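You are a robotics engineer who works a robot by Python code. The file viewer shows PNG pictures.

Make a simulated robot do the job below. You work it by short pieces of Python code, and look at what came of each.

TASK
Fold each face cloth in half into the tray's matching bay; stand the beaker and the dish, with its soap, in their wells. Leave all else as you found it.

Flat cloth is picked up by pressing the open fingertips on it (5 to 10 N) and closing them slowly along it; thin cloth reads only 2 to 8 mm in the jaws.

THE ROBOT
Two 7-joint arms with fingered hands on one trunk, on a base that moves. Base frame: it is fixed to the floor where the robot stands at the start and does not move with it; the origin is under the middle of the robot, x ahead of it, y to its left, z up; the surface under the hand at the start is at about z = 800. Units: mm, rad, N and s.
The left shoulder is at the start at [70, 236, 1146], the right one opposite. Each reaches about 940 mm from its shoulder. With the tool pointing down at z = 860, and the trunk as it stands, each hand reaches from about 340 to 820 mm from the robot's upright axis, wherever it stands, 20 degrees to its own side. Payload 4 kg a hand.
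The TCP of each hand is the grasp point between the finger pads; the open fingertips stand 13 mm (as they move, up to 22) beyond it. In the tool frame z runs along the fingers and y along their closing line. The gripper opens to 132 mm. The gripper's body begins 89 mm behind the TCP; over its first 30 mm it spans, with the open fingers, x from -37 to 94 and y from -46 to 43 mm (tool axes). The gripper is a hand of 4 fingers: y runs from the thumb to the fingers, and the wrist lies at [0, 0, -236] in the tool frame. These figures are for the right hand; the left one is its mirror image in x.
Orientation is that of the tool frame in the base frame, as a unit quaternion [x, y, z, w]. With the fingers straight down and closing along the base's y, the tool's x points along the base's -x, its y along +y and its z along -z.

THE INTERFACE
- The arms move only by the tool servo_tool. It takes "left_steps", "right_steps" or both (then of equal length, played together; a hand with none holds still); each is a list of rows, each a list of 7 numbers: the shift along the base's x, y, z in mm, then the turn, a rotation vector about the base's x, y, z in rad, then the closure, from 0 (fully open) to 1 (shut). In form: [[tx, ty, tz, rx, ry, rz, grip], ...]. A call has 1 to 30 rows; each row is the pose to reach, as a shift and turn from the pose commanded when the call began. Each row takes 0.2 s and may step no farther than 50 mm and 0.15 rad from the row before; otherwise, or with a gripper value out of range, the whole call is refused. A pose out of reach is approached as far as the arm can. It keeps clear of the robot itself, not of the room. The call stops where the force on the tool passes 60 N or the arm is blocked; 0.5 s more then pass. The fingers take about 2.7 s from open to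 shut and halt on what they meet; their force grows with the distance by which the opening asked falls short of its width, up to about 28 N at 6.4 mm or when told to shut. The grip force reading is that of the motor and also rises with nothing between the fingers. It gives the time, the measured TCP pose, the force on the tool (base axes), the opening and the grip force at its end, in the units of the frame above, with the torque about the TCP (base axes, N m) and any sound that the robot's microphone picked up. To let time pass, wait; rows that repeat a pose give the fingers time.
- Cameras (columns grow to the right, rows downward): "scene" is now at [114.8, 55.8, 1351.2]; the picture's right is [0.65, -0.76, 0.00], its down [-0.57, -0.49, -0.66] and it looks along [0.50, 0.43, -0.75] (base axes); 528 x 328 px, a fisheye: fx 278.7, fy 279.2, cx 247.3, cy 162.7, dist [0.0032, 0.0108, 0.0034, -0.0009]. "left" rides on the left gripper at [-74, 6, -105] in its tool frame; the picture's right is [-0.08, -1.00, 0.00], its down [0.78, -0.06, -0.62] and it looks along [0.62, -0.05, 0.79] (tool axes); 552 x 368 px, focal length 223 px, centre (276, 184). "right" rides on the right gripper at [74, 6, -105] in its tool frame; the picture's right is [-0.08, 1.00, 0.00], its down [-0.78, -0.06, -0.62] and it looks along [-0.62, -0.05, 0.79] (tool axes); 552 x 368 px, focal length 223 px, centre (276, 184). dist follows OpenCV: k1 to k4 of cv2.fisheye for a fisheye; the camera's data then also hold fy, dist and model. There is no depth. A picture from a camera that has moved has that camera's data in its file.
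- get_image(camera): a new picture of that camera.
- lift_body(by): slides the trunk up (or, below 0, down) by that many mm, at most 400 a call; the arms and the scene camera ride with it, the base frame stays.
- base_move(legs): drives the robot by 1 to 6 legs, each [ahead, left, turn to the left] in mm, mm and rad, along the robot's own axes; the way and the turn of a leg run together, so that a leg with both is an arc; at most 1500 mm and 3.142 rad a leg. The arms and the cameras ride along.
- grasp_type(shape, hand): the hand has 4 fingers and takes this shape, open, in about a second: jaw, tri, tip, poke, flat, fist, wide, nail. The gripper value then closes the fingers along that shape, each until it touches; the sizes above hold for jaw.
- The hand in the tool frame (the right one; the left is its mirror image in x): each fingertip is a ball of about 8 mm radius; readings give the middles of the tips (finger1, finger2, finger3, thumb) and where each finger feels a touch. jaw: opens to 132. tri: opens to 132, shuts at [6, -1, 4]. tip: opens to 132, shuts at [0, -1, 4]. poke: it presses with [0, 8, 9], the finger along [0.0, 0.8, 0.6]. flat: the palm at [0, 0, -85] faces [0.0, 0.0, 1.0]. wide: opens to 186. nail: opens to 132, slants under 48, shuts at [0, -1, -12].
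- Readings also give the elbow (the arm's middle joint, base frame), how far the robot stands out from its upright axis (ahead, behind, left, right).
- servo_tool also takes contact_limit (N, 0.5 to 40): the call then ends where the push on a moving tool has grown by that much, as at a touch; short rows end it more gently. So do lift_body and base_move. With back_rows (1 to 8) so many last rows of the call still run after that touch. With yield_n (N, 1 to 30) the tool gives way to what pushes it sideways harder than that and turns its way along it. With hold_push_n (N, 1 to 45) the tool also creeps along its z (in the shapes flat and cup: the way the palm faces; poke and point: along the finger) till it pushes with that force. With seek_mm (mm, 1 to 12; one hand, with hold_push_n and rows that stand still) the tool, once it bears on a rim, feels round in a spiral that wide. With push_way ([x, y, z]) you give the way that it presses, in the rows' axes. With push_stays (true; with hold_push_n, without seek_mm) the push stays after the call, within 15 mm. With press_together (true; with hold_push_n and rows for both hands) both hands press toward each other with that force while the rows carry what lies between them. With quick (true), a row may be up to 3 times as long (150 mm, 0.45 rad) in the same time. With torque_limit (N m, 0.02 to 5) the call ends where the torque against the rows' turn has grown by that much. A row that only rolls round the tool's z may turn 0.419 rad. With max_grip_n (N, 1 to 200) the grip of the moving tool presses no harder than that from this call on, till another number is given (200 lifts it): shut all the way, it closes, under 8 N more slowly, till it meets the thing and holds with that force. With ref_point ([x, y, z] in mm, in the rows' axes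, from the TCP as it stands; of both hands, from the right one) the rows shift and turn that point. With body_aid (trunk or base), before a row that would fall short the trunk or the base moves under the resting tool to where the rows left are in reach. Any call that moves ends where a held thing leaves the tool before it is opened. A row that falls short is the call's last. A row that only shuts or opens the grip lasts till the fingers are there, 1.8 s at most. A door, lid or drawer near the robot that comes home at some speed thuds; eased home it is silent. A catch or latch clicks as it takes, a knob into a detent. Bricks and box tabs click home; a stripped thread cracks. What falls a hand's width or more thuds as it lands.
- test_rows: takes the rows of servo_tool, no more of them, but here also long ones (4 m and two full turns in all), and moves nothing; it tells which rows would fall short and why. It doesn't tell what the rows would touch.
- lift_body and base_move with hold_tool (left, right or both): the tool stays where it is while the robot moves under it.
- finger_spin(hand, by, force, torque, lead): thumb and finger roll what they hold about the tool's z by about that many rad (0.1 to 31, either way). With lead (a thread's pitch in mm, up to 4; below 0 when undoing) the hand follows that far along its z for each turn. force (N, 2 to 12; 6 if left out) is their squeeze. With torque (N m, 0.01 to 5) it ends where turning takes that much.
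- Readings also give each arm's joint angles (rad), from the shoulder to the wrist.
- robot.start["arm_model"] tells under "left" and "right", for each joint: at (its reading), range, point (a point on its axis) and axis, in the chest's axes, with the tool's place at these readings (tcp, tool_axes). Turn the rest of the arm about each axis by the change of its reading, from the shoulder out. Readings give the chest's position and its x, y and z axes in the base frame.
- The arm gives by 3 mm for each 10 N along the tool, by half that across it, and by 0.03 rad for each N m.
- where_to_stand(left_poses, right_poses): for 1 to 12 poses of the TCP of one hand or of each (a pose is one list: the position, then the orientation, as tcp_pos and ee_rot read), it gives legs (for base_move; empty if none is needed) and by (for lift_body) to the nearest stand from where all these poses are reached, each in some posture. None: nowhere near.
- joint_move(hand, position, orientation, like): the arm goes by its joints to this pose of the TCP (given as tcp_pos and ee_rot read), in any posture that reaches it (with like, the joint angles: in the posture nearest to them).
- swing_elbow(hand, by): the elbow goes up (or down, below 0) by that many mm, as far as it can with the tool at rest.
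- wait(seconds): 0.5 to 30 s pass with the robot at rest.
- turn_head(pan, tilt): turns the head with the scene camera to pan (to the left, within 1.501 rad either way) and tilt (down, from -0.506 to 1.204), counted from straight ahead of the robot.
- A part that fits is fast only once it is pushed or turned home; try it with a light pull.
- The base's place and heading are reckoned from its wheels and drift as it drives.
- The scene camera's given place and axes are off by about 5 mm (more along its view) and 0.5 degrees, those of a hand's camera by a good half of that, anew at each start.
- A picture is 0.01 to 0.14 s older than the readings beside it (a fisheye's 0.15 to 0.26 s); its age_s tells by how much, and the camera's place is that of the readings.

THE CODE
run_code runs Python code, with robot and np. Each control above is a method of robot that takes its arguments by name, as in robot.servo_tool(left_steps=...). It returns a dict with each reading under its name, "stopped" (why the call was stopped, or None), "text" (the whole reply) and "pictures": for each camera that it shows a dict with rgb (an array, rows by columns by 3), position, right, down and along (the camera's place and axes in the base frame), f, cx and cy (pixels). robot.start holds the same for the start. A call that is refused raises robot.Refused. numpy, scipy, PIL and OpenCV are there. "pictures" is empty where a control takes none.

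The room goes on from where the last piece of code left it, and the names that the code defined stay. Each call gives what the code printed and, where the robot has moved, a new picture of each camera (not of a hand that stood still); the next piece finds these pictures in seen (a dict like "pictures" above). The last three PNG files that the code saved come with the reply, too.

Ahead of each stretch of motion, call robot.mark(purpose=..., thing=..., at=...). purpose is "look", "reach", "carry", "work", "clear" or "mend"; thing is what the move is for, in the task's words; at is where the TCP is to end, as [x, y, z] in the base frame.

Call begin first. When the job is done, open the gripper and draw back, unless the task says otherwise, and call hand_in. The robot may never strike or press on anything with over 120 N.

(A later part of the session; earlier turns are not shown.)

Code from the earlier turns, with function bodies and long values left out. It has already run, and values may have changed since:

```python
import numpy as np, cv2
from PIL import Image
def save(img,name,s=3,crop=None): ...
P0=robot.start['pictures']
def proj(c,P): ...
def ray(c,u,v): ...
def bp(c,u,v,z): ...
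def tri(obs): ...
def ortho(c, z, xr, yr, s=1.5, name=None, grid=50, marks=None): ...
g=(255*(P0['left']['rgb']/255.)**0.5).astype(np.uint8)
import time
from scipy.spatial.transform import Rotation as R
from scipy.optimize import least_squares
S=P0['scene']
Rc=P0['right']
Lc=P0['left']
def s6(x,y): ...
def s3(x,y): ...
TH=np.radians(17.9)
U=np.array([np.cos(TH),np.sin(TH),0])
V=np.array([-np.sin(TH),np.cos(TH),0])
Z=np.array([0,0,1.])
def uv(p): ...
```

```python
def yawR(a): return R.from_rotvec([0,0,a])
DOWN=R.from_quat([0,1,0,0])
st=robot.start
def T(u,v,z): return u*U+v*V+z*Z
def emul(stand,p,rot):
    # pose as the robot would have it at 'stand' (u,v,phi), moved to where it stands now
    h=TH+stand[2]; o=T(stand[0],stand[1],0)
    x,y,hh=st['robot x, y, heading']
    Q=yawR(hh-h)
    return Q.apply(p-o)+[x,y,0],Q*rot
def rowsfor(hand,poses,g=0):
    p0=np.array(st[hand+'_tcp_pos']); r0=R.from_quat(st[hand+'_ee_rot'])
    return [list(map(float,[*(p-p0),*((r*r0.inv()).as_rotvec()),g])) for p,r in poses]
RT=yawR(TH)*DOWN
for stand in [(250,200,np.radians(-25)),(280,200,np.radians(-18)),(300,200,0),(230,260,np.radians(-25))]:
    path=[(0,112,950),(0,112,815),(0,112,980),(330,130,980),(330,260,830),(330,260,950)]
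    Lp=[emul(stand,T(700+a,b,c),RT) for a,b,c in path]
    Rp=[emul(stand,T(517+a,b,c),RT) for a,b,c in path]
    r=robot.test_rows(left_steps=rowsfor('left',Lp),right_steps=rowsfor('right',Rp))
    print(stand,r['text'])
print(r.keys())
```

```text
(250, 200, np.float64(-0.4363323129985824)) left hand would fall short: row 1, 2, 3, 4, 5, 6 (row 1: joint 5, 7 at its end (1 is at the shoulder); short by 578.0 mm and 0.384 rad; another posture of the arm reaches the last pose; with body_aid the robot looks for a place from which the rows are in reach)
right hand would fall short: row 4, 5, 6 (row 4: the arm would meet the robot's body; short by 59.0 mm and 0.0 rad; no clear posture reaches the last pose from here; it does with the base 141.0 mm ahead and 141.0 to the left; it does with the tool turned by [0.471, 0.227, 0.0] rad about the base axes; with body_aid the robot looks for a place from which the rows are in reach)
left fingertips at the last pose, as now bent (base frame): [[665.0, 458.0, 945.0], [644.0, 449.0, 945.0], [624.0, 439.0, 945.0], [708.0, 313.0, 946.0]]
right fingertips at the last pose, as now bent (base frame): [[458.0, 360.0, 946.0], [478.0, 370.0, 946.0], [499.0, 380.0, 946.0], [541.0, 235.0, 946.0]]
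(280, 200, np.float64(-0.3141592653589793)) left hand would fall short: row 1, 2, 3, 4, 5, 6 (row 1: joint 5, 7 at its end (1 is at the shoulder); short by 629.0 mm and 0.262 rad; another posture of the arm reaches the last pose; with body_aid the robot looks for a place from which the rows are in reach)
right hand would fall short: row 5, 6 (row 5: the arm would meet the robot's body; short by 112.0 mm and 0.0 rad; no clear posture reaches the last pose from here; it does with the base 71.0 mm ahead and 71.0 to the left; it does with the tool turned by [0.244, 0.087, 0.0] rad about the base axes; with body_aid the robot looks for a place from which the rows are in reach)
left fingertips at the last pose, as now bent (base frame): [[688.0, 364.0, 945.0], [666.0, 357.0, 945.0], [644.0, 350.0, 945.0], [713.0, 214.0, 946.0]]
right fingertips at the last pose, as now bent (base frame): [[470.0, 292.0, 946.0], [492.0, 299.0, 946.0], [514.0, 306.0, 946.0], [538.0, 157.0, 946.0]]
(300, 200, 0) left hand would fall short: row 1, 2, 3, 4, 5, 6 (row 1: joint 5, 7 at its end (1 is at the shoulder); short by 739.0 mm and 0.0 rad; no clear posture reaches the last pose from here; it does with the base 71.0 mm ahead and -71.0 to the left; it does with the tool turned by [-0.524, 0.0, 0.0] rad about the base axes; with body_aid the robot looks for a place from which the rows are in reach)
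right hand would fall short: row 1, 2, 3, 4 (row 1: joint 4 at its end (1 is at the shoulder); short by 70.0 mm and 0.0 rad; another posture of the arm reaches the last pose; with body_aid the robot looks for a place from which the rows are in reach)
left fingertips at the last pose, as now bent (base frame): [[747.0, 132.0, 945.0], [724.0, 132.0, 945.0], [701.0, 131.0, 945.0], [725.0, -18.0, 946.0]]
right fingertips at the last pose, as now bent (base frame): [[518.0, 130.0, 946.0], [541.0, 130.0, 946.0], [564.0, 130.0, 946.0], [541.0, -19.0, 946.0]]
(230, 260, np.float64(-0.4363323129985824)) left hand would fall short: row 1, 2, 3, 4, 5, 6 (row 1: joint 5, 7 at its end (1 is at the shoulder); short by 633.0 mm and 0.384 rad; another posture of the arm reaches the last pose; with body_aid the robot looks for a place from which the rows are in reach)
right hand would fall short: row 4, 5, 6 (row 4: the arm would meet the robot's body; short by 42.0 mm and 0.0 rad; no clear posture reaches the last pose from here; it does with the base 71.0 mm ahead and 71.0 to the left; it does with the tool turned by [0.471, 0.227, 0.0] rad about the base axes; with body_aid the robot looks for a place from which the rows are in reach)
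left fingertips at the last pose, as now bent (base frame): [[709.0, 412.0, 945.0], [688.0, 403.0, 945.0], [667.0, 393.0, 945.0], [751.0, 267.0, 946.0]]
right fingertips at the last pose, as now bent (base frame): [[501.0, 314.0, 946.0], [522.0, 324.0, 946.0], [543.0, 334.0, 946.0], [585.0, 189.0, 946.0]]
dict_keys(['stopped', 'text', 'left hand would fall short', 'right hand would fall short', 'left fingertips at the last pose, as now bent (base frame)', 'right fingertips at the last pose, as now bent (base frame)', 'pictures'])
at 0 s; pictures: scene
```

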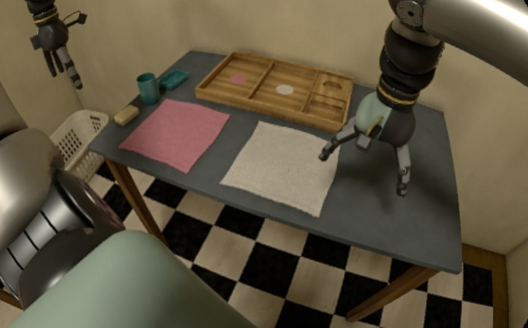

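```python
AM=robot.start['arm_model']
def rod(a,t):
    K=np.array([[0,-a[2],a[1]],[a[2],0,-a[0]],[-a[1],a[0],0]])
    return np.eye(3)+np.sin(t)*K+(1-np.cos(t))*K@K
def fk(h,q,full=False):
    m=AM[h]; Rm=np.eye(3); t=np.zeros(3); pts=[];axs=[]
    for i in range(7):
        a=np.array(m['axis'][i]);a=a/np.linalg.norm(a); p=np.array(m['point'][i])
        pts.append(Rm@p+t); axs.append(Rm@a)
        Ri=rod(a,q[i]-m['at'][i]); ti=p-Ri@p
        t=Rm@ti+t; Rm=Rm@Ri
    P=Rm@np.array(m['tcp'])+t; Q=Rm@np.array(m['tool_axes']).T
    return (P,Q,np.array(pts),np.array(axs)) if full else (P,Q)
def ik(h,p,Q,q0,w=0.0,it=80):
    rg=np.array(AM[h]['range']); q=np.clip(np.array(q0,float),rg[:,0]+.03,rg[:,1]-.03)
    def f(q):
        P,M=fk(h,q); return np.r_[(P-p)/100,R.from_matrix(M@Q.T).as_rotvec()*3,w*(q-q0)]
    def J(q):
        P,M,pts,axs=fk(h,q,True)
        return np.vstack([np.cross(axs,P-pts).T/100,axs.T*3,w*np.eye(7)])
    s=least_squares(f,q,J,bounds=(rg[:,0]+.02,rg[:,1]-.02),max_nfev=it)
    P,M=fk(h,s.x)
    return s.x,np.linalg.norm(P-p),np.linalg.norm(R.from_matrix(M@Q.T).as_rotvec())
np.set_printoptions(precision=2,suppress=True,linewidth=160)
for h in ('left','right'):
    P,Q,pts,axs=fk(h,np.zeros(7),True); print(h,P,Q,pts,axs,sep='\n')
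rng=np.random.default_rng(0)
def allik(h,p,Q,n=25):
    rg=np.array(AM[h]['range']); out=[]
    for i in range(n):
        q,e,er=ik(h,p,Q,rng.uniform(rg[:,0],rg[:,1]))
        if e<1 and er<.01: out.append(q)
    return out
for p in [(450,100,815),(700,250,830)]:
  print(p)
  for q in sorted(allik('left',np.array(p)-[0,0,1145],(yawR(.4)*DOWN).as_matrix()),key=lambda q:q[2]):
    print(q,fk('left',q,True)[2][3])
```

```text
left
[  69.37  234.91 -941.14]
[[-0.  1.  0.]
 [ 1.  0.  0.]
 [ 0.  0. -1.]]
[[  67.1   159.2     0.9 ]
 [  67.1   232.4     1.1 ]
 [  67.42  232.64 -103.06]
 [  99.37  233.26 -346.13]
 [  68.61  234.05 -626.38]
 [  68.89  234.28 -704.84]
 [  68.95  234.43 -759.84]]
[[ 0. -1. -0.]
 [ 1.  0.  0.]
 [-0. -0.  1.]
 [ 0. -1. -0.]
 [ 1.  0.  0.]
 [ 0. -1. -0.]
 [-0. -0.  1.]]
right
[  69.56 -235.87 -942.54]
[[ 0.  1.  0.]
 [ 1. -0.  0.]
 [ 0.  0. -1.]]
[[  67.1  -165.3     0.  ]
 [  67.1  -238.6    -0.2 ]
 [  67.41 -238.34 -104.41]
 [  99.49 -237.63 -347.46]
 [  68.84 -236.83 -627.7 ]
 [  68.94 -236.6  -706.14]
 [  69.1  -236.42 -761.14]]
[[ 0. -1. -0.]
 [-1. -0. -0.]
 [ 0.  0. -1.]
 [-0. -1. -0.]
 [-1.  0. -0.]
 [-0. -1. -0.]
 [ 0.  0. -1.]]
(450, 100, 815)
[ 1.65  0.5  -1.73  1.97 -1.43  0.02 -1.28] [385.86 372.2   22.5 ]
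[ 1.65  0.5  -1.73  1.97 -1.43  0.02 -1.28] [385.86 372.22  22.34]
[ 1.65  0.5  -1.73  1.97 -1.43  0.02 -1.28] [385.86 372.22  22.3 ]
[ 1.64  0.5  -1.71  1.97 -1.44  0.02 -1.28] [385.89 372.52  19.8 ]
(700, 250, 830)
[ 1.76  0.21 -2.31  0.75 -1.2   0.64 -2.16] [409.01 283.1   47.27]
[ 1.7   0.21 -2.13  0.62 -1.35  0.51 -2.31] [411.71 278.    28.85]
[ 1.65  0.19 -1.99  0.51 -1.44  0.39 -2.42] [413.5  269.78  15.87]
[ 1.64  0.19 -1.98  0.5  -1.44  0.38 -2.42] [413.57 269.31  15.35]
[ 1.64  0.19 -1.98  0.5  -1.45  0.38 -2.42] [413.61 269.07  15.09]
[ 0.9   0.05 -0.08  1.07  0.23 -1.98  1.77] [ 359.13  246.15 -189.  ]
[ 0.9   0.02  0.    1.08  0.04 -1.98  1.91] [ 358.13  241.38 -190.82]
[ 0.91 -0.02  0.18  1.05 -0.38 -1.98  2.23] [ 361.52  231.55 -185.78]
[ 1.64 -0.13  1.98  0.49  1.45  0.38  0.03] [415.13 215.44  14.97]
[ 1.64 -0.13  1.98  0.5   1.44  0.38  0.03] [415.1  215.14  15.29]
[ 1.78 -0.16  2.35  0.78  1.15  0.67 -0.28] [410.54 200.39  52.37]
[ 1.83 -0.15  2.48  0.86  1.02  0.74 -0.4 ] [408.08 200.6   66.85]
at 0 s; pictures: none, as the robot has not moved
```

```python
t0=time.time()
for z in (820,960):
    print('z',z)
    for x in (700,650,600,550,500,450,400,350,300,250,200):
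        line=''
        for y in (250,200,150,100,50,0,-50,-100,-150,-200,-250):
            r=robot.test_rows(right_steps=rowsfor('right',[(np.array([476,0,z]),yawR(.3)*DOWN),(np.array([x,y,z]),yawR(.3)*DOWN)]))
            t=r['text']
            c='.' if 'would fall short' not in t else ('B' if "robot's body" in t else ('4' if 'joint 4' in t else 'x'))
            line+=c+' '
        print(x,line)
    if time.time()-t0>100: break
print(time.time()-t0, r['text'])
```

```text
z 820
700 x x x x x x . . . . . 
650 x x x x . . . . . . . 
600 x x x . . . . . . . . 
550 x x . . . . . . . . . 
500 x x . . . . . . . . . 
450 x . . . . . . . . . . 
400 x . . . . . . . . . . 
350 x . . . . . . . . . . 
300 x . . . . . . . 4 4 4 
250 x x . . . . . 4 4 4 4 
200 x x B . . . 4 4 4 4 4 
z 960
700 B B B B B x x . . . . 
650 B B B B . . . . . . . 
600 B B B . . . . . . . . 
550 B B B . . . . . . . . 
500 B B . . . . . . . . . 
450 B B . . . . . . . . . 
400 B . . . . . . . . . . 
350 B . . . . . . . . . . 
300 B . . . . . . 4 4 4 4 
250 B B . . . . 4 4 4 4 4 
200 B B B B B B 4 4 4 4 4 
58.104554414749146 right hand would fall short: row 2 (row 2: joint 4 at its end (1 is at the shoulder); short by 168.0 mm and 0.0 rad; the last pose is in reach with the trunk moved by -200.0 mm; with body_aid the robot looks for a place from which the rows are in reach)
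right fingertips at the last pose, as now bent (base frame): [[155.0, -188.0, 956.0], [177.0, -181.0, 956.0], [199.0, -174.0, 956.0], [221.0, -323.0, 956.0]]
at 0 s; pictures: scene
```

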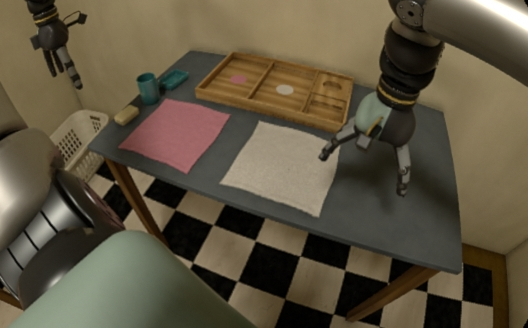

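```python
from scipy.interpolate import PchipInterpolator
def cur(h): return np.array(st[h+'_tcp_pos'],float),R.from_quat(st[h+'_ee_rot'])
def ease(n): 
    t=np.arange(1,n+1)/n
    return t*t*(3-2*t)*0.7+0.3*t
def path(h,wps,n,g0,ts=None,start=None,sfun=ease):
    # wps: list of (pos, turn-vector from start rot or Rotation, grip)
    p0,r0=start if start is not None else cur(h)
    K=[np.r_[0,0,0,0,0,0,g0]]
    for p,r,g in wps:
        rv=(r*r0.inv()).as_rotvec() if isinstance(r,R) else np.array(r,float)
        K.append(np.r_[np.array(p,float)-p0,rv,g])
    K=np.array(K)
    if ts is None:
        d=np.maximum(np.linalg.norm(np.diff(K[:,:3],axis=0),axis=1)/50,np.linalg.norm(np.diff(K[:,3:6],axis=0),axis=1)/.15)+1e-3
        ts=np.r_[0,np.cumsum(d)]/d.sum()
    rows=PchipInterpolator(ts,K)(sfun(n))
    rows[:,6]=np.clip(rows[:,6],0,1)
    return rows.tolist()
def maxstep(rows):
    A=np.vstack([np.zeros(7),np.array(rows)])
    rr=R.from_rotvec(A[:,3:6])
    return np.linalg.norm(np.diff(A[:,:3],axis=0),axis=1).max(),(rr[1:]*rr[:-1].inv()).magnitude().max()
RR=yawR(TH)*DOWN; RL=yawR(TH+np.pi)*DOWN
stand=(200,-15,np.radians(22))
def chain(h,first,poses):
    return first+rowsfor(h,poses)
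pl,rl=emul(stand,T(517,112,930),RL); pr,rr=emul(stand,T(700,112,930),RR)
print(pl,pr)
Lrows=path('left',[((370,480,1030),(0,0,-1.4),0),((390,200,980),(0,0,-2.8),0),(pl,(0,0,-np.pi-np.radians(22)),0)],12,0)
Rrows=path('right',[(pr,rr,0)],6,0); Rrows+= [Rrows[-1]]*6
for st2 in [(345,60,np.radians(22)),(360,50,np.radians(22))]:
    seq=[(stand,0,112,812),(stand,0,112,970),(st2,330,110,970),(st2,330,150,900),(st2,330,255,825),(st2,330,255,950)]
    Lr=Lrows+rowsfor('left',[emul(s,T(517+a,b,c),RL) for s,a,b,c in seq])
    Rr=Rrows+rowsfor('right',[emul(s,T(700+a,b,c),RR) for s,a,b,c in seq])
    print(robot.test_rows(left_steps=Lr,right_steps=Rr)['text'])
# legs and trunk
print('leg R foot',uv(bp(S,*s3(1050,960),0)),uv(bp(Rc,*s3(652,190),0)))
print('leg L top',[uv(bp(S,*s3(345,490),z)) for z in (700,740,770)])
d=ray(Lc,*s3(1635,900))
for y in (60,110,160): print(Lc['position']+d*(y-Lc['position'][1])/d[1])
```

```text
[336.99  -3.46 930.  ] [506.74 -71.84 930.  ]
left hand would fall short: row 10, 11, 12, 13, 14, 15, 16, 17, 18 (row 10: joint 2, 5 at its end (1 is at the shoulder); short by 9.0 mm and 0.035 rad; the last pose is in reach with the trunk moved by -150.0 mm; with body_aid the robot looks for a place from which the rows are in reach)
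left fingertips at the last pose, as now bent (base frame): [[484.0, -70.0, 945.0], [505.0, -79.0, 945.0], [527.0, -87.0, 945.0], [561.0, 61.0, 946.0]]
right fingertips at the last pose, as now bent (base frame): [[709.0, -2.0, 946.0], [730.0, -11.0, 946.0], [752.0, -19.0, 946.0], [675.0, -149.0, 946.0]]
left hand would fall short: row 10, 11, 12, 13, 14, 15, 16, 17, 18 (row 10: joint 2, 5 at its end (1 is at the shoulder); short by 9.0 mm and 0.035 rad; the last pose is in reach with the trunk moved by -150.0 mm; with body_aid the robot looks for a place from which the rows are in reach)
left fingertips at the last pose, as now bent (base frame): [[474.0, -55.0, 945.0], [495.0, -64.0, 945.0], [517.0, -72.0, 945.0], [551.0, 75.0, 946.0]]
right fingertips at the last pose, as now bent (base frame): [[699.0, 13.0, 946.0], [720.0, 4.0, 946.0], [741.0, -5.0, 946.0], [664.0, -134.0, 946.0]]
leg R foot [ 481.8 -368.     0. ] [ 483.1 -339.7    0. ]
leg L top [array([481.2, 644.9, 700. ]), array([459.4, 606.4, 740. ]), array([443. , 577.5, 770. ])]
[-187.55   60.    912.58]
[-151.33  110.    930.72]
[-115.12  160.    948.87]
at 0 s; pictures: scene
```

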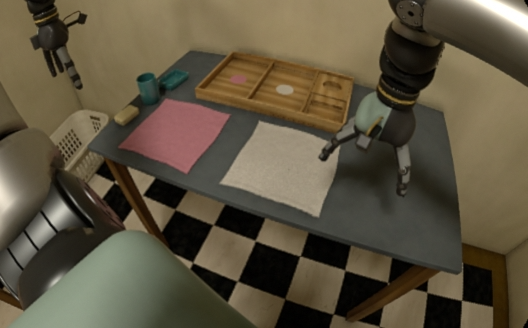

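```python
q0=np.array(st['left_joint angles']); ch=np.array(st['chest position'])
for z in (930,980):
    tgt=np.array([337,-3,z])
    q1,e,er=ik('left',tgt-ch,rl.as_matrix(),[1.7,.4,-1.7,2,-1.43,.1,1.2]); print(q1,e,er)
    for t in np.linspace(0,1,11):
        P,Q,pts,_=fk('left',q0+(q1-q0)*t,True); P=P+ch
        w=yawR(stand[2]).apply(P-[-4.5,-2.8,0])+[stand[0],stand[1],0]
        print(round(t,1),P,'table',w,'toolz',Q[:,2],'elbow',pts[3]+ch)
```

```text
[ 1.96  0.21 -1.59  2.2  -1.39  0.34  1.64] 2.8268466838048944e-09 1.3167614136626175e-11
0.0 [ 239.33  745.9  1063.99] table [ 145.61  770.53 1063.99] toolz [ 0.  0. -1.] elbow [  58.3   506.65 1364.67]
0.1 [249.3  698.18 958.7 ] table [172.72 730.02 958.7 ] toolz [ 0.04 -0.21 -0.98] elbow [  39.37  546.91 1299.27]
0.2 [289.   619.03 877.38] table [239.19 671.5  877.38] toolz [ 0.04 -0.41 -0.91] elbow [  46.1   572.77 1229.88]
0.3 [342.76 517.56 830.22] table [327.04 597.56 830.22] toolz [ 0.   -0.55 -0.83] elbow [  77.8   583.14 1166.77]
0.4 [393.59 404.46 818.19] table [416.54 511.73 818.19] toolz [-0.07 -0.64 -0.77] elbow [ 129.89  577.63 1119.1 ]
0.5 [427.72 290.8  834.05] table [490.77 419.13 834.05] toolz [-0.16 -0.66 -0.74] elbow [ 194.68  556.6  1093.52]
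0.6 [437.92 186.86 865.29] table [539.16 326.59 865.29] toolz [-0.25 -0.61 -0.75] elbow [ 262.59  521.14 1093.16]
0.7 [424.77 101.14 898.25] table [559.07 242.18 898.25] toolz [-0.29 -0.5  -0.81] elbow [ 323.66  472.97 1117.26]
0.8 [395.75  39.54 922.18] table [555.24 174.2  922.18] toolz [-0.27 -0.36 -0.9 ] elbow [ 369.05  414.35 1161.3 ]
0.9 [362.48   4.93 932.11] table [537.36 129.64 932.11] toolz [-0.17 -0.18 -0.97] elbow [ 392.38  348.01 1217.78]
1.0 [337.  -3. 930.] table [516.71 112.74 930.  ] toolz [-0. -0. -1.] elbow [ 390.69  276.96 1277.38]
[ 2.06  0.23 -1.52  2.18 -1.42  0.48  1.61] 2.2942253180752171e-07 9.87792370695927e-10
0.0 [ 239.33  745.9  1063.99] table [ 145.61  770.53 1063.99] toolz [ 0.  0. -1.] elbow [  58.3   506.65 1364.67]
0.1 [254.18 696.02 964.09] table [178.07 729.84 964.09] toolz [ 0.06 -0.22 -0.97] elbow [  37.75  546.52 1299.73]
0.2 [298.95 615.96 889.96] table [249.56 672.38 889.96] toolz [ 0.08 -0.42 -0.9 ] elbow [  43.91  572.34 1230.95]
0.3 [356.83 514.54 851.43] table [341.22 600.03 851.43] toolz [ 0.05 -0.58 -0.81] elbow [  75.94  583.03 1169.17]
0.4 [409.91 402.05 848.66] table [432.57 515.61 848.66] toolz [-0.03 -0.68 -0.74] elbow [ 128.83  578.16 1123.98]
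0.5 [443.96 289.21 873.23] table [506.42 423.74 873.23] toolz [-0.13 -0.7  -0.7 ] elbow [ 194.27  558.06 1102.19]
0.6 [451.89 186.03 911.49] table [552.42 331.05 911.49] toolz [-0.22 -0.66 -0.72] elbow [ 262.02  523.72 1106.77]
0.7 [434.99 100.86 948.95] table [568.66 245.75 948.95] toolz [-0.28 -0.55 -0.79] elbow [ 321.53  476.75 1136.48]
0.8 [401.79  39.55 974.61] table [560.84 176.47 974.61] toolz [-0.27 -0.39 -0.88] elbow [ 363.69  419.34 1186.06]
0.9 [364.92   5.   983.97] table [539.6  130.62 983.97] toolz [-0.17 -0.2  -0.96] elbow [ 382.17  354.07 1247.15]
1.0 [337.  -3. 980.] table [516.71 112.74 980.  ] toolz [ 0. -0. -1.] elbow [ 374.46  283.85 1309.65]
at 0 s; pictures: none, as the robot has not moved
```

```python
def leg_to(u,v,phi):
    x,y,h=st['robot x, y, heading']; o=T(u,v,0); th=TH+phi-h
    d=yawR(-h).apply([o[0]-x,o[1]-y,0])[:2]
    if abs(th)>1e-3:
        Vm=np.array([[np.sin(th),-(1-np.cos(th))],[1-np.cos(th),np.sin(th)]])/th
        d=np.linalg.solve(Vm,d)
    return [float(d[0]),float(d[1]),float(th)]
def show(r,keys=None):
    print('stopped:',r.get('stopped'),'t',r.get('time_s'))
    for k,v in r.items():
        if k in('text','pictures','stopped','time_s','chest axes','trunk travel left (down, up)','stands out'): continue
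        if keys and not any(s in k for s in keys): continue
        print(' ',k,v)
def upd(r):
    global st
    st={**st,**r}; return r
lg=leg_to(200,-15,np.radians(22)); print(lg)
robot.mark(purpose='reach',thing='white face cloth',at=list(map(float,T(700,112,815))))
r=upd(robot.base_move(legs=[lg])); show(r)
r=upd(robot.turn_head(pan=0.0,tilt=0.85)); show(r,['head'])
```

```text
[208.68961687494325, -21.58264201228115, 0.6953863715457375]
stopped: None t 2.4
  left_tcp_pos [-99.4, 777.7, 1061.2]
  left_ee_rot [-0.339, 0.941, 0.0, 0.0]
  left_contact_force [0.0, -0.1, 0.0]
  left_moment [0.02, 0.0, 0.02]
  left_grip_width 131.7
  left_grasp_force 0.0
  left_shape jaw
  left_fingertips [[-22.4, 73.5, 5.3], [-0.6, 74.0, 5.8], [23.3, 74.7, 5.5], [-0.7, -76.6, 4.0]]
  left_joint angles [0.168, 2.3, -0.667, 1.278, -1.395, 0.808, 2.608]
  left_elbow [-82.2, 475.3, 1364.2]
  right_tcp_pos [499.9, 421.8, 996.8]
  right_ee_rot [-0.339, 0.941, -0.001, 0.0]
  right_contact_force [-0.2, -0.5, -0.3]
  right_moment [0.0, 0.01, -0.03]
  right_grip_width 131.9
  right_grasp_force 0.0
  right_shape jaw
  right_fingertips [[23.1, 74.5, 4.8], [0.0, 74.1, 4.6], [-23.3, 73.4, 5.3], [0.0, -74.8, 3.6]]
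  right_joint angles [2.086, -0.066, -1.714, 1.445, -1.461, 0.531, 1.504]
  right_elbow [594.7, 144.3, 1314.1]
  robot x, y, heading [192.3, 46.2, 0.695]
  chest position [193.3, 50.9, 1146.3]
  head pan, tilt [0.703, 0.85]
stopped: None t 3.8
  robot x, y, heading [192.4, 46.3, 0.695]
  head pan, tilt [0.0, 0.85]
at 4 s; pictures: scene, right, left
```

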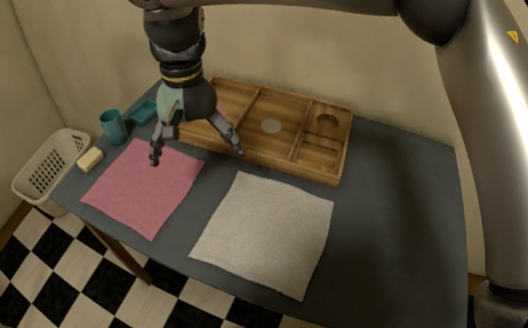

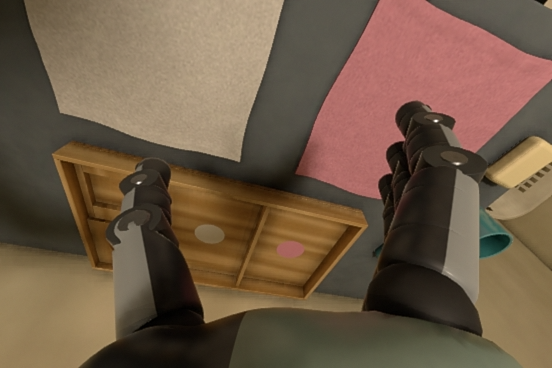

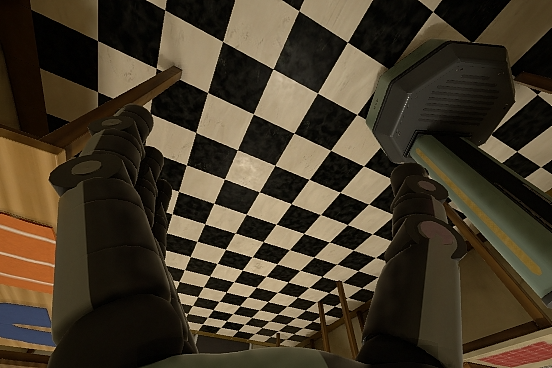

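```python
P1=dict(seen)
def orthoT(c,z,ur,vr,s=2,name=None,grid=50,marks=None,gam=1.0,lines=None):
    c2=dict(c); Q=yawR(-TH)
    for k in ('position','right','down','along'): c2[k]=Q.apply(c[k])
    if gam!=1: c2['rgb']=(255*(c['rgb']/255.)**gam).astype(np.uint8)
    im=ortho(c2,z,ur,vr,s,None,grid,marks)
    if lines is not None:
        for ln in lines:
            pts=np.array([[(vr[1]-p[1])*s,(ur[1]-p[0])*s] for p in ln]).round().astype(np.int32)
            cv2.polylines(im,[pts],False,(0,255,255),1)
    if name: Image.fromarray(im).save(name)
    return im
orthoT(P1['scene'],803,(420,1150),(-100,720),1.7,'o1.png',gam=.8)
orthoT(P1['right'],803,(420,1150),(-100,720),1.7,'o2.png',gam=.8)
save(P1['scene']['rgb'],'s1.png',6,(170,60,380,310))
```

```text
at 4 s; pictures: o1.png, o2.png, s1.png
```

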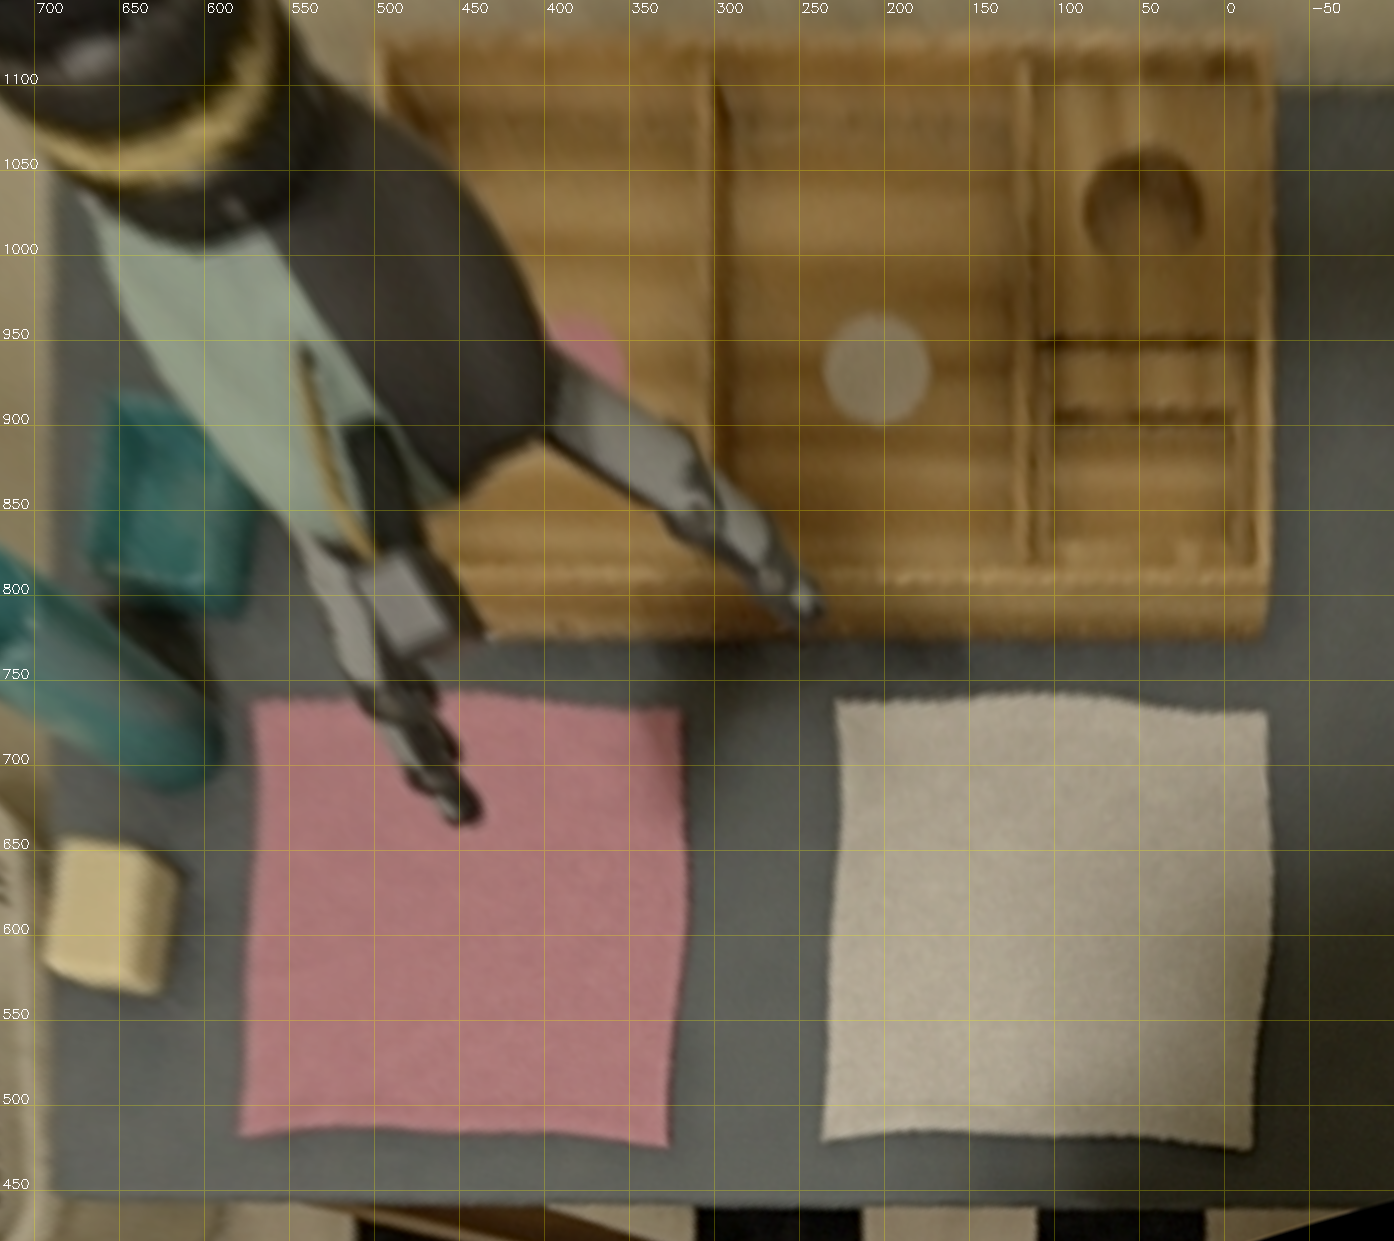

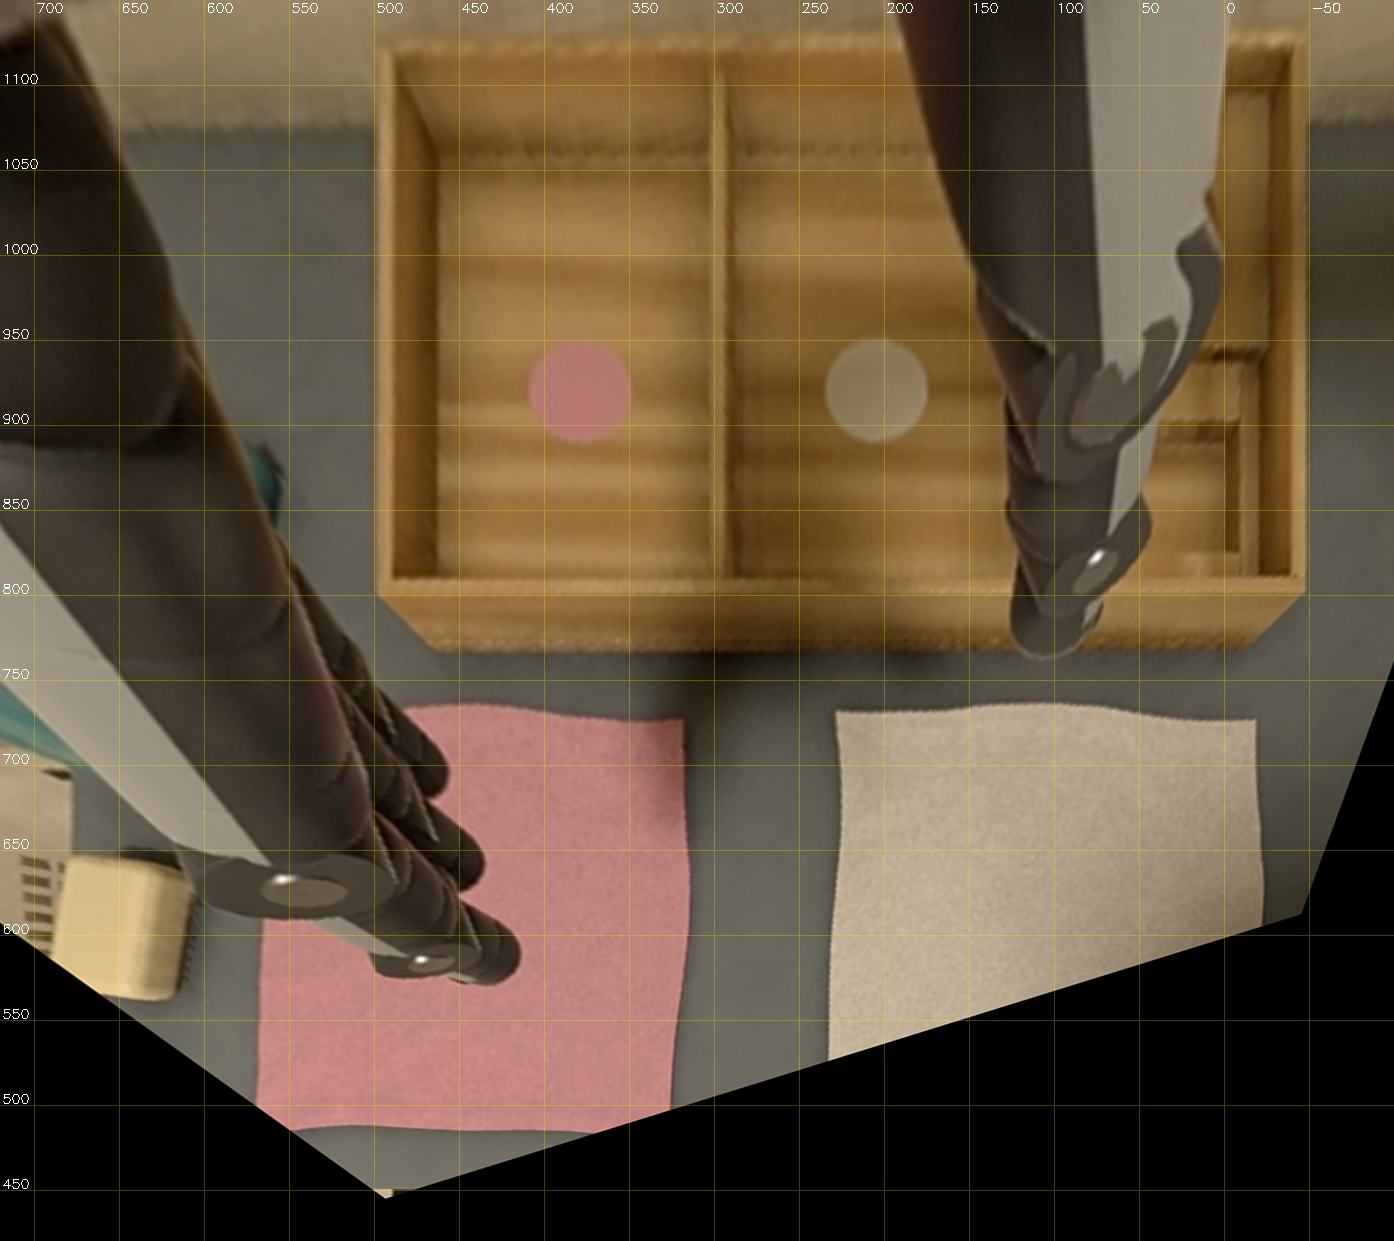

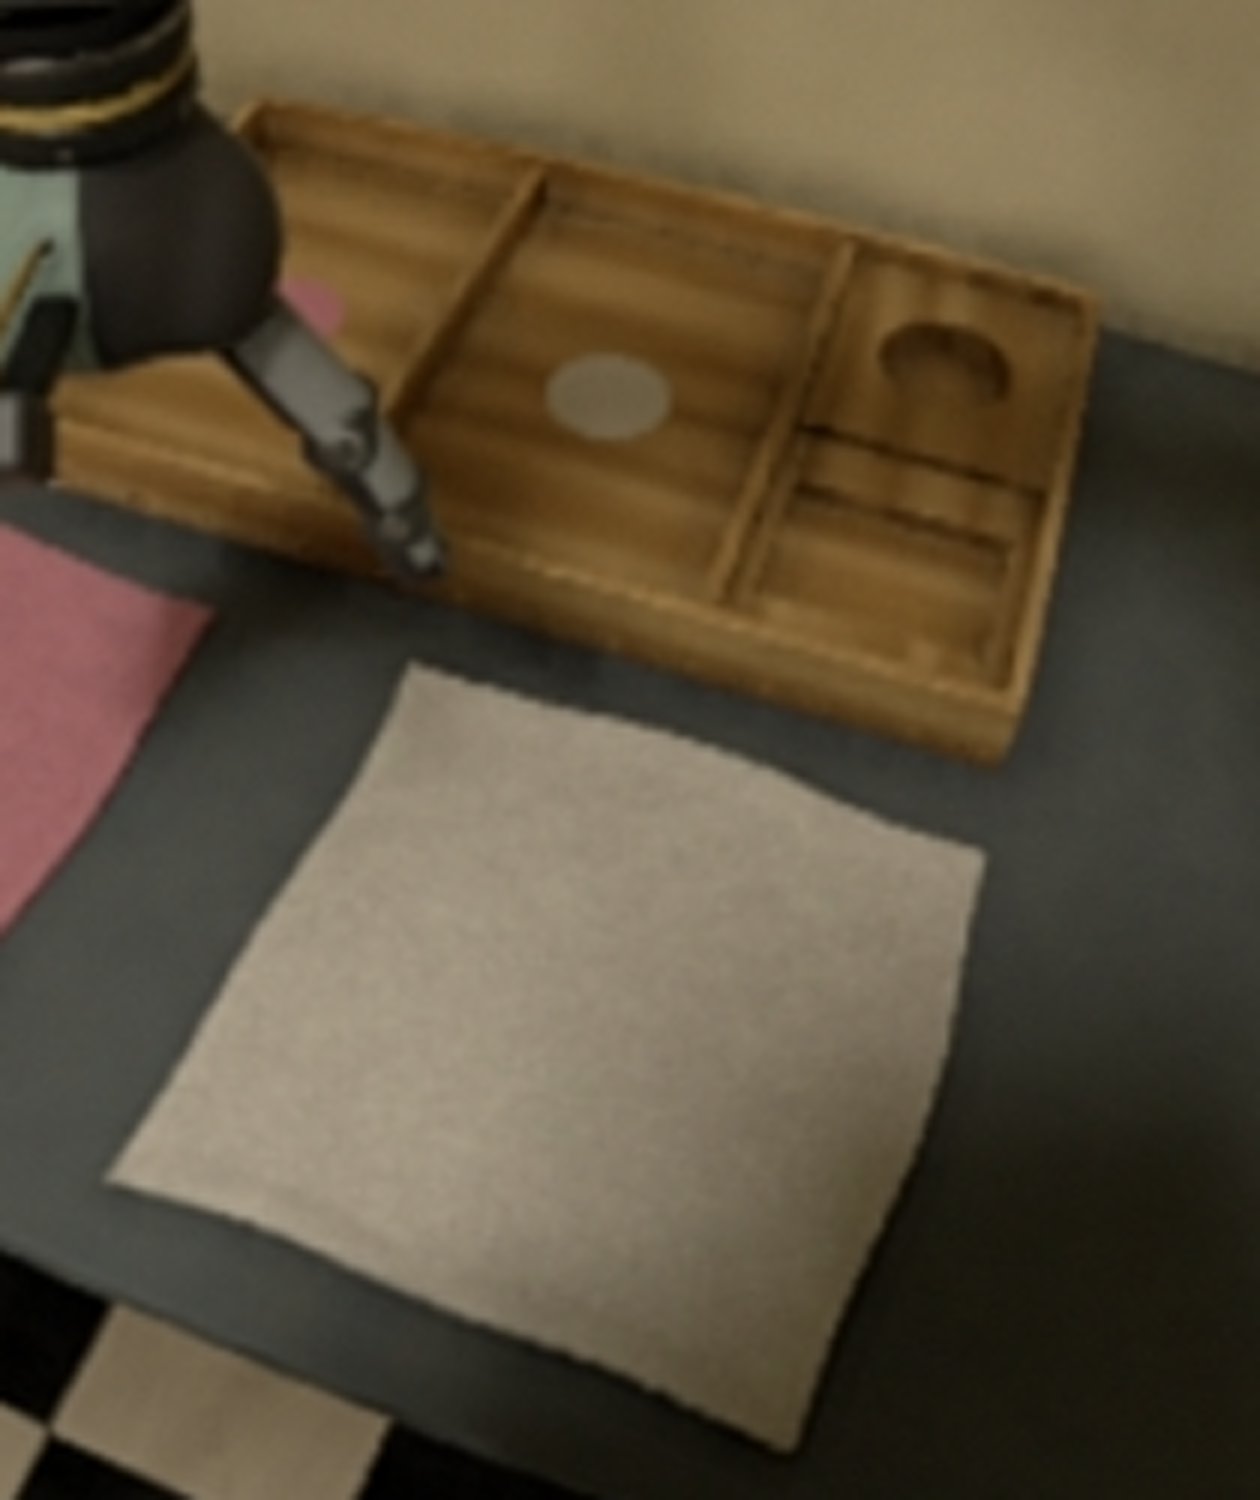

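```python
def ref(h): 
    p,r=cur(h); return uv(p)
robot.mark(purpose='reach',thing='white face cloth',at=list(map(float,T(697,103,815))))
rows=path('right',[(T(697,103,885),RR,0.6)],8,0); print(maxstep(rows))
r=upd(robot.servo_tool(right_steps=rows)); show(r,['right'])
robot.mark(purpose='reach',thing='white face cloth',at=list(map(float,T(519,108,815))))
try:
    r=upd(robot.joint_move(hand='left',position=list(map(float,T(519,108,960))),orientation=list(map(float,RL.as_quat())),like=[2.0,0.22,-1.55,2.19,-1.4,0.42,1.62])); show(r)
except robot.Refused as e: print('refused',e)
```

```text
(np.float64(33.84451290774338), np.float64(0.06294634810688582))
stopped: None t 6.6
  right_tcp_pos [628.7, 310.3, 887.6]
  right_ee_rot [-0.159, 0.987, -0.001, 0.0]
  right_contact_force [-0.4, -0.9, -0.7]
  right_moment [-0.04, 0.04, 0.01]
  right_grip_width 51.8
  right_grasp_force 0.0
  right_shape jaw
  right_fingertips [[23.5, 34.0, 5.4], [-0.4, 34.5, 4.2], [-22.9, 34.2, 4.3], [0.1, -36.2, 4.6]]
  right_joint angles [2.042, 0.339, -2.026, 1.822, -1.182, 0.36, 1.826]
  right_elbow [691.8, 39.4, 1288.3]
  right joints allow a turn about the tool's z of [1.222, -5.061]
stopped: None t 13.1
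  left_tcp_pos [460.3, 261.9, 959.6]
  left_ee_rot [0.988, 0.155, -0.001, 0.001]
  left_contact_force [-0.1, -0.4, 0.4]
  left_moment [0.0, -0.01, 0.0]
  left_grip_width 131.8
  left_grasp_force 0.0
  left_shape jaw
  left_fingertips [[-22.4, 73.5, 5.3], [-0.6, 74.0, 5.8], [23.3, 74.7, 5.5], [-0.7, -76.6, 4.0]]
  left_joint angles [2.211, 0.208, -1.726, 2.196, -1.173, 0.49, 1.66]
  left_elbow [288.2, 482.6, 1347.0]
  right_tcp_pos [630.9, 310.0, 887.1]
  right_ee_rot [-0.153, 0.988, -0.001, -0.001]
  right_contact_force [-0.2, 0.1, 0.7]
  right_moment [0.02, -0.01, -0.01]
  right_grip_width 51.9
  right_grasp_force 0.1
  right_shape jaw
  right_fingertips [[23.5, 34.0, 5.4], [-0.4, 34.5, 4.2], [-22.9, 34.2, 4.3], [0.1, -36.2, 4.6]]
  right_joint angles [2.044, 0.337, -2.023, 1.826, -1.185, 0.358, 1.838]
  right_elbow [689.4, 40.6, 1288.0]
  robot x, y, heading [192.4, 46.3, 0.695]
  chest position [196.7, 50.4, 1144.8]
  head pan, tilt [0.0, 0.85]
at 13 s; pictures: scene, right, left
```

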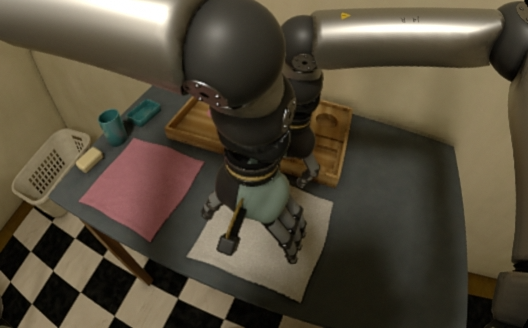

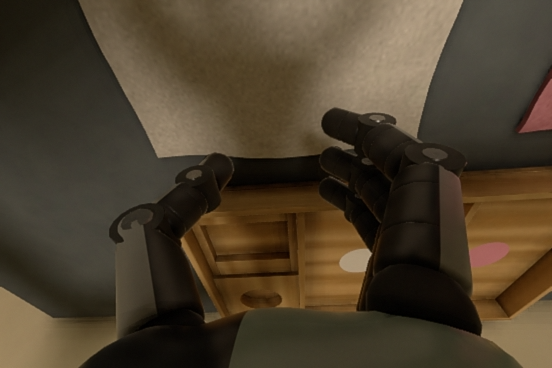

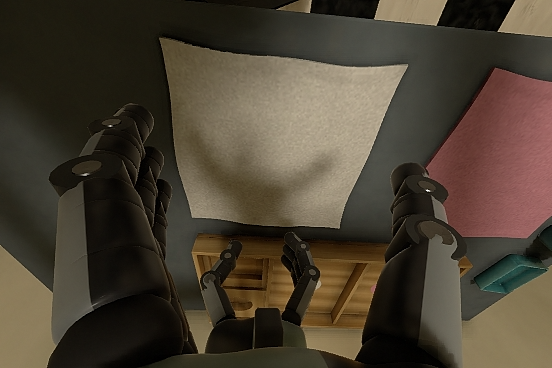

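```python
P2=dict(seen)
orthoT(P2['left'],803,(420,1150),(-100,720),1.7,'o1.png',gam=.7)
orthoT(P2['right'],803,(570,1120),(-100,420),2.4,'o2.png',gam=.7)
save((255*(P2['left']['rgb']/255.)**.7).astype(np.uint8),'l.png',6,(170,200,380,360))
def edges(c,z,u,vr,thr=None):
    vs=np.arange(vr[0],vr[1],.25); pts=u*U+vs[:,None]*V+z*Z
    q=proj(c,pts).astype(np.float32)
    g=cv2.remap(c['rgb'].astype(np.float32)[...,0],q[:,0][None],q[:,1][None],cv2.INTER_LINEAR)[0]
    d=np.convolve(g,np.r_[np.ones(8),-np.ones(8)],'same'); d[:10]=0;d[-10:]=0
    return vs[np.argmax(d)],vs[np.argmin(d)]
for nm,c in (('L',P2['left']),('R2',P2['right']),('R1',P1['right']),('S',P1['scene'])):
    for u in (490,519,560,610,660,697,720):
        a=edges(c,803,u,(-45,5))[0]; b=edges(c,803,u,(205,255))[1]
        print(nm,u,a,b,'mid',(a+b)/2,'w',b-a)
```

```text
L 490 -10.5 244.0 mid 116.75 w 254.5
L 519 -11.75 241.5 mid 114.875 w 253.25
L 560 -16.25 240.5 mid 112.125 w 256.75
L 610 -22.25 238.75 mid 108.25 w 261.0
L 660 -21.25 233.75 mid 106.25 w 255.0
L 697 -19.0 233.75 mid 107.375 w 252.75
L 720 -18.5 234.75 mid 108.125 w 253.25
R2 490 -45.0 205.0 mid 80.0 w 250.0
R2 519 -45.0 205.0 mid 80.0 w 250.0
R2 560 -45.0 205.0 mid 80.0 w 250.0
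R2 610 -20.75 205.0 mid 92.125 w 225.75
R2 660 -19.75 225.25 mid 102.75 w 245.0
R2 697 -17.0 225.5 mid 104.25 w 242.5
R2 720 -17.25 227.25 mid 105.0 w 244.5
R1 490 -45.0 205.0 mid 80.0 w 250.0
R1 519 -45.0 205.0 mid 80.0 w 250.0
R1 560 -45.0 232.5 mid 93.75 w 277.5
R1 610 -22.0 230.5 mid 104.25 w 252.5
R1 660 -21.0 225.75 mid 102.375 w 246.75
R1 697 -18.5 225.75 mid 103.625 w 244.25
R1 720 -18.25 228.0 mid 104.875 w 246.25
S 490 -16.5 236.0 mid 109.75 w 252.5
S 519 -16.75 233.75 mid 108.5 w 250.5
S 560 -22.25 232.25 mid 105.0 w 254.5
S 610 -27.75 230.75 mid 101.5 w 258.5
S 660 -27.0 225.75 mid 99.375 w 252.75
S 697 -24.5 226.0 mid 100.75 w 250.5
S 720 -25.5 227.0 mid 100.75 w 252.5
at 13 s; pictures: o1.png, o2.png, l.png
```

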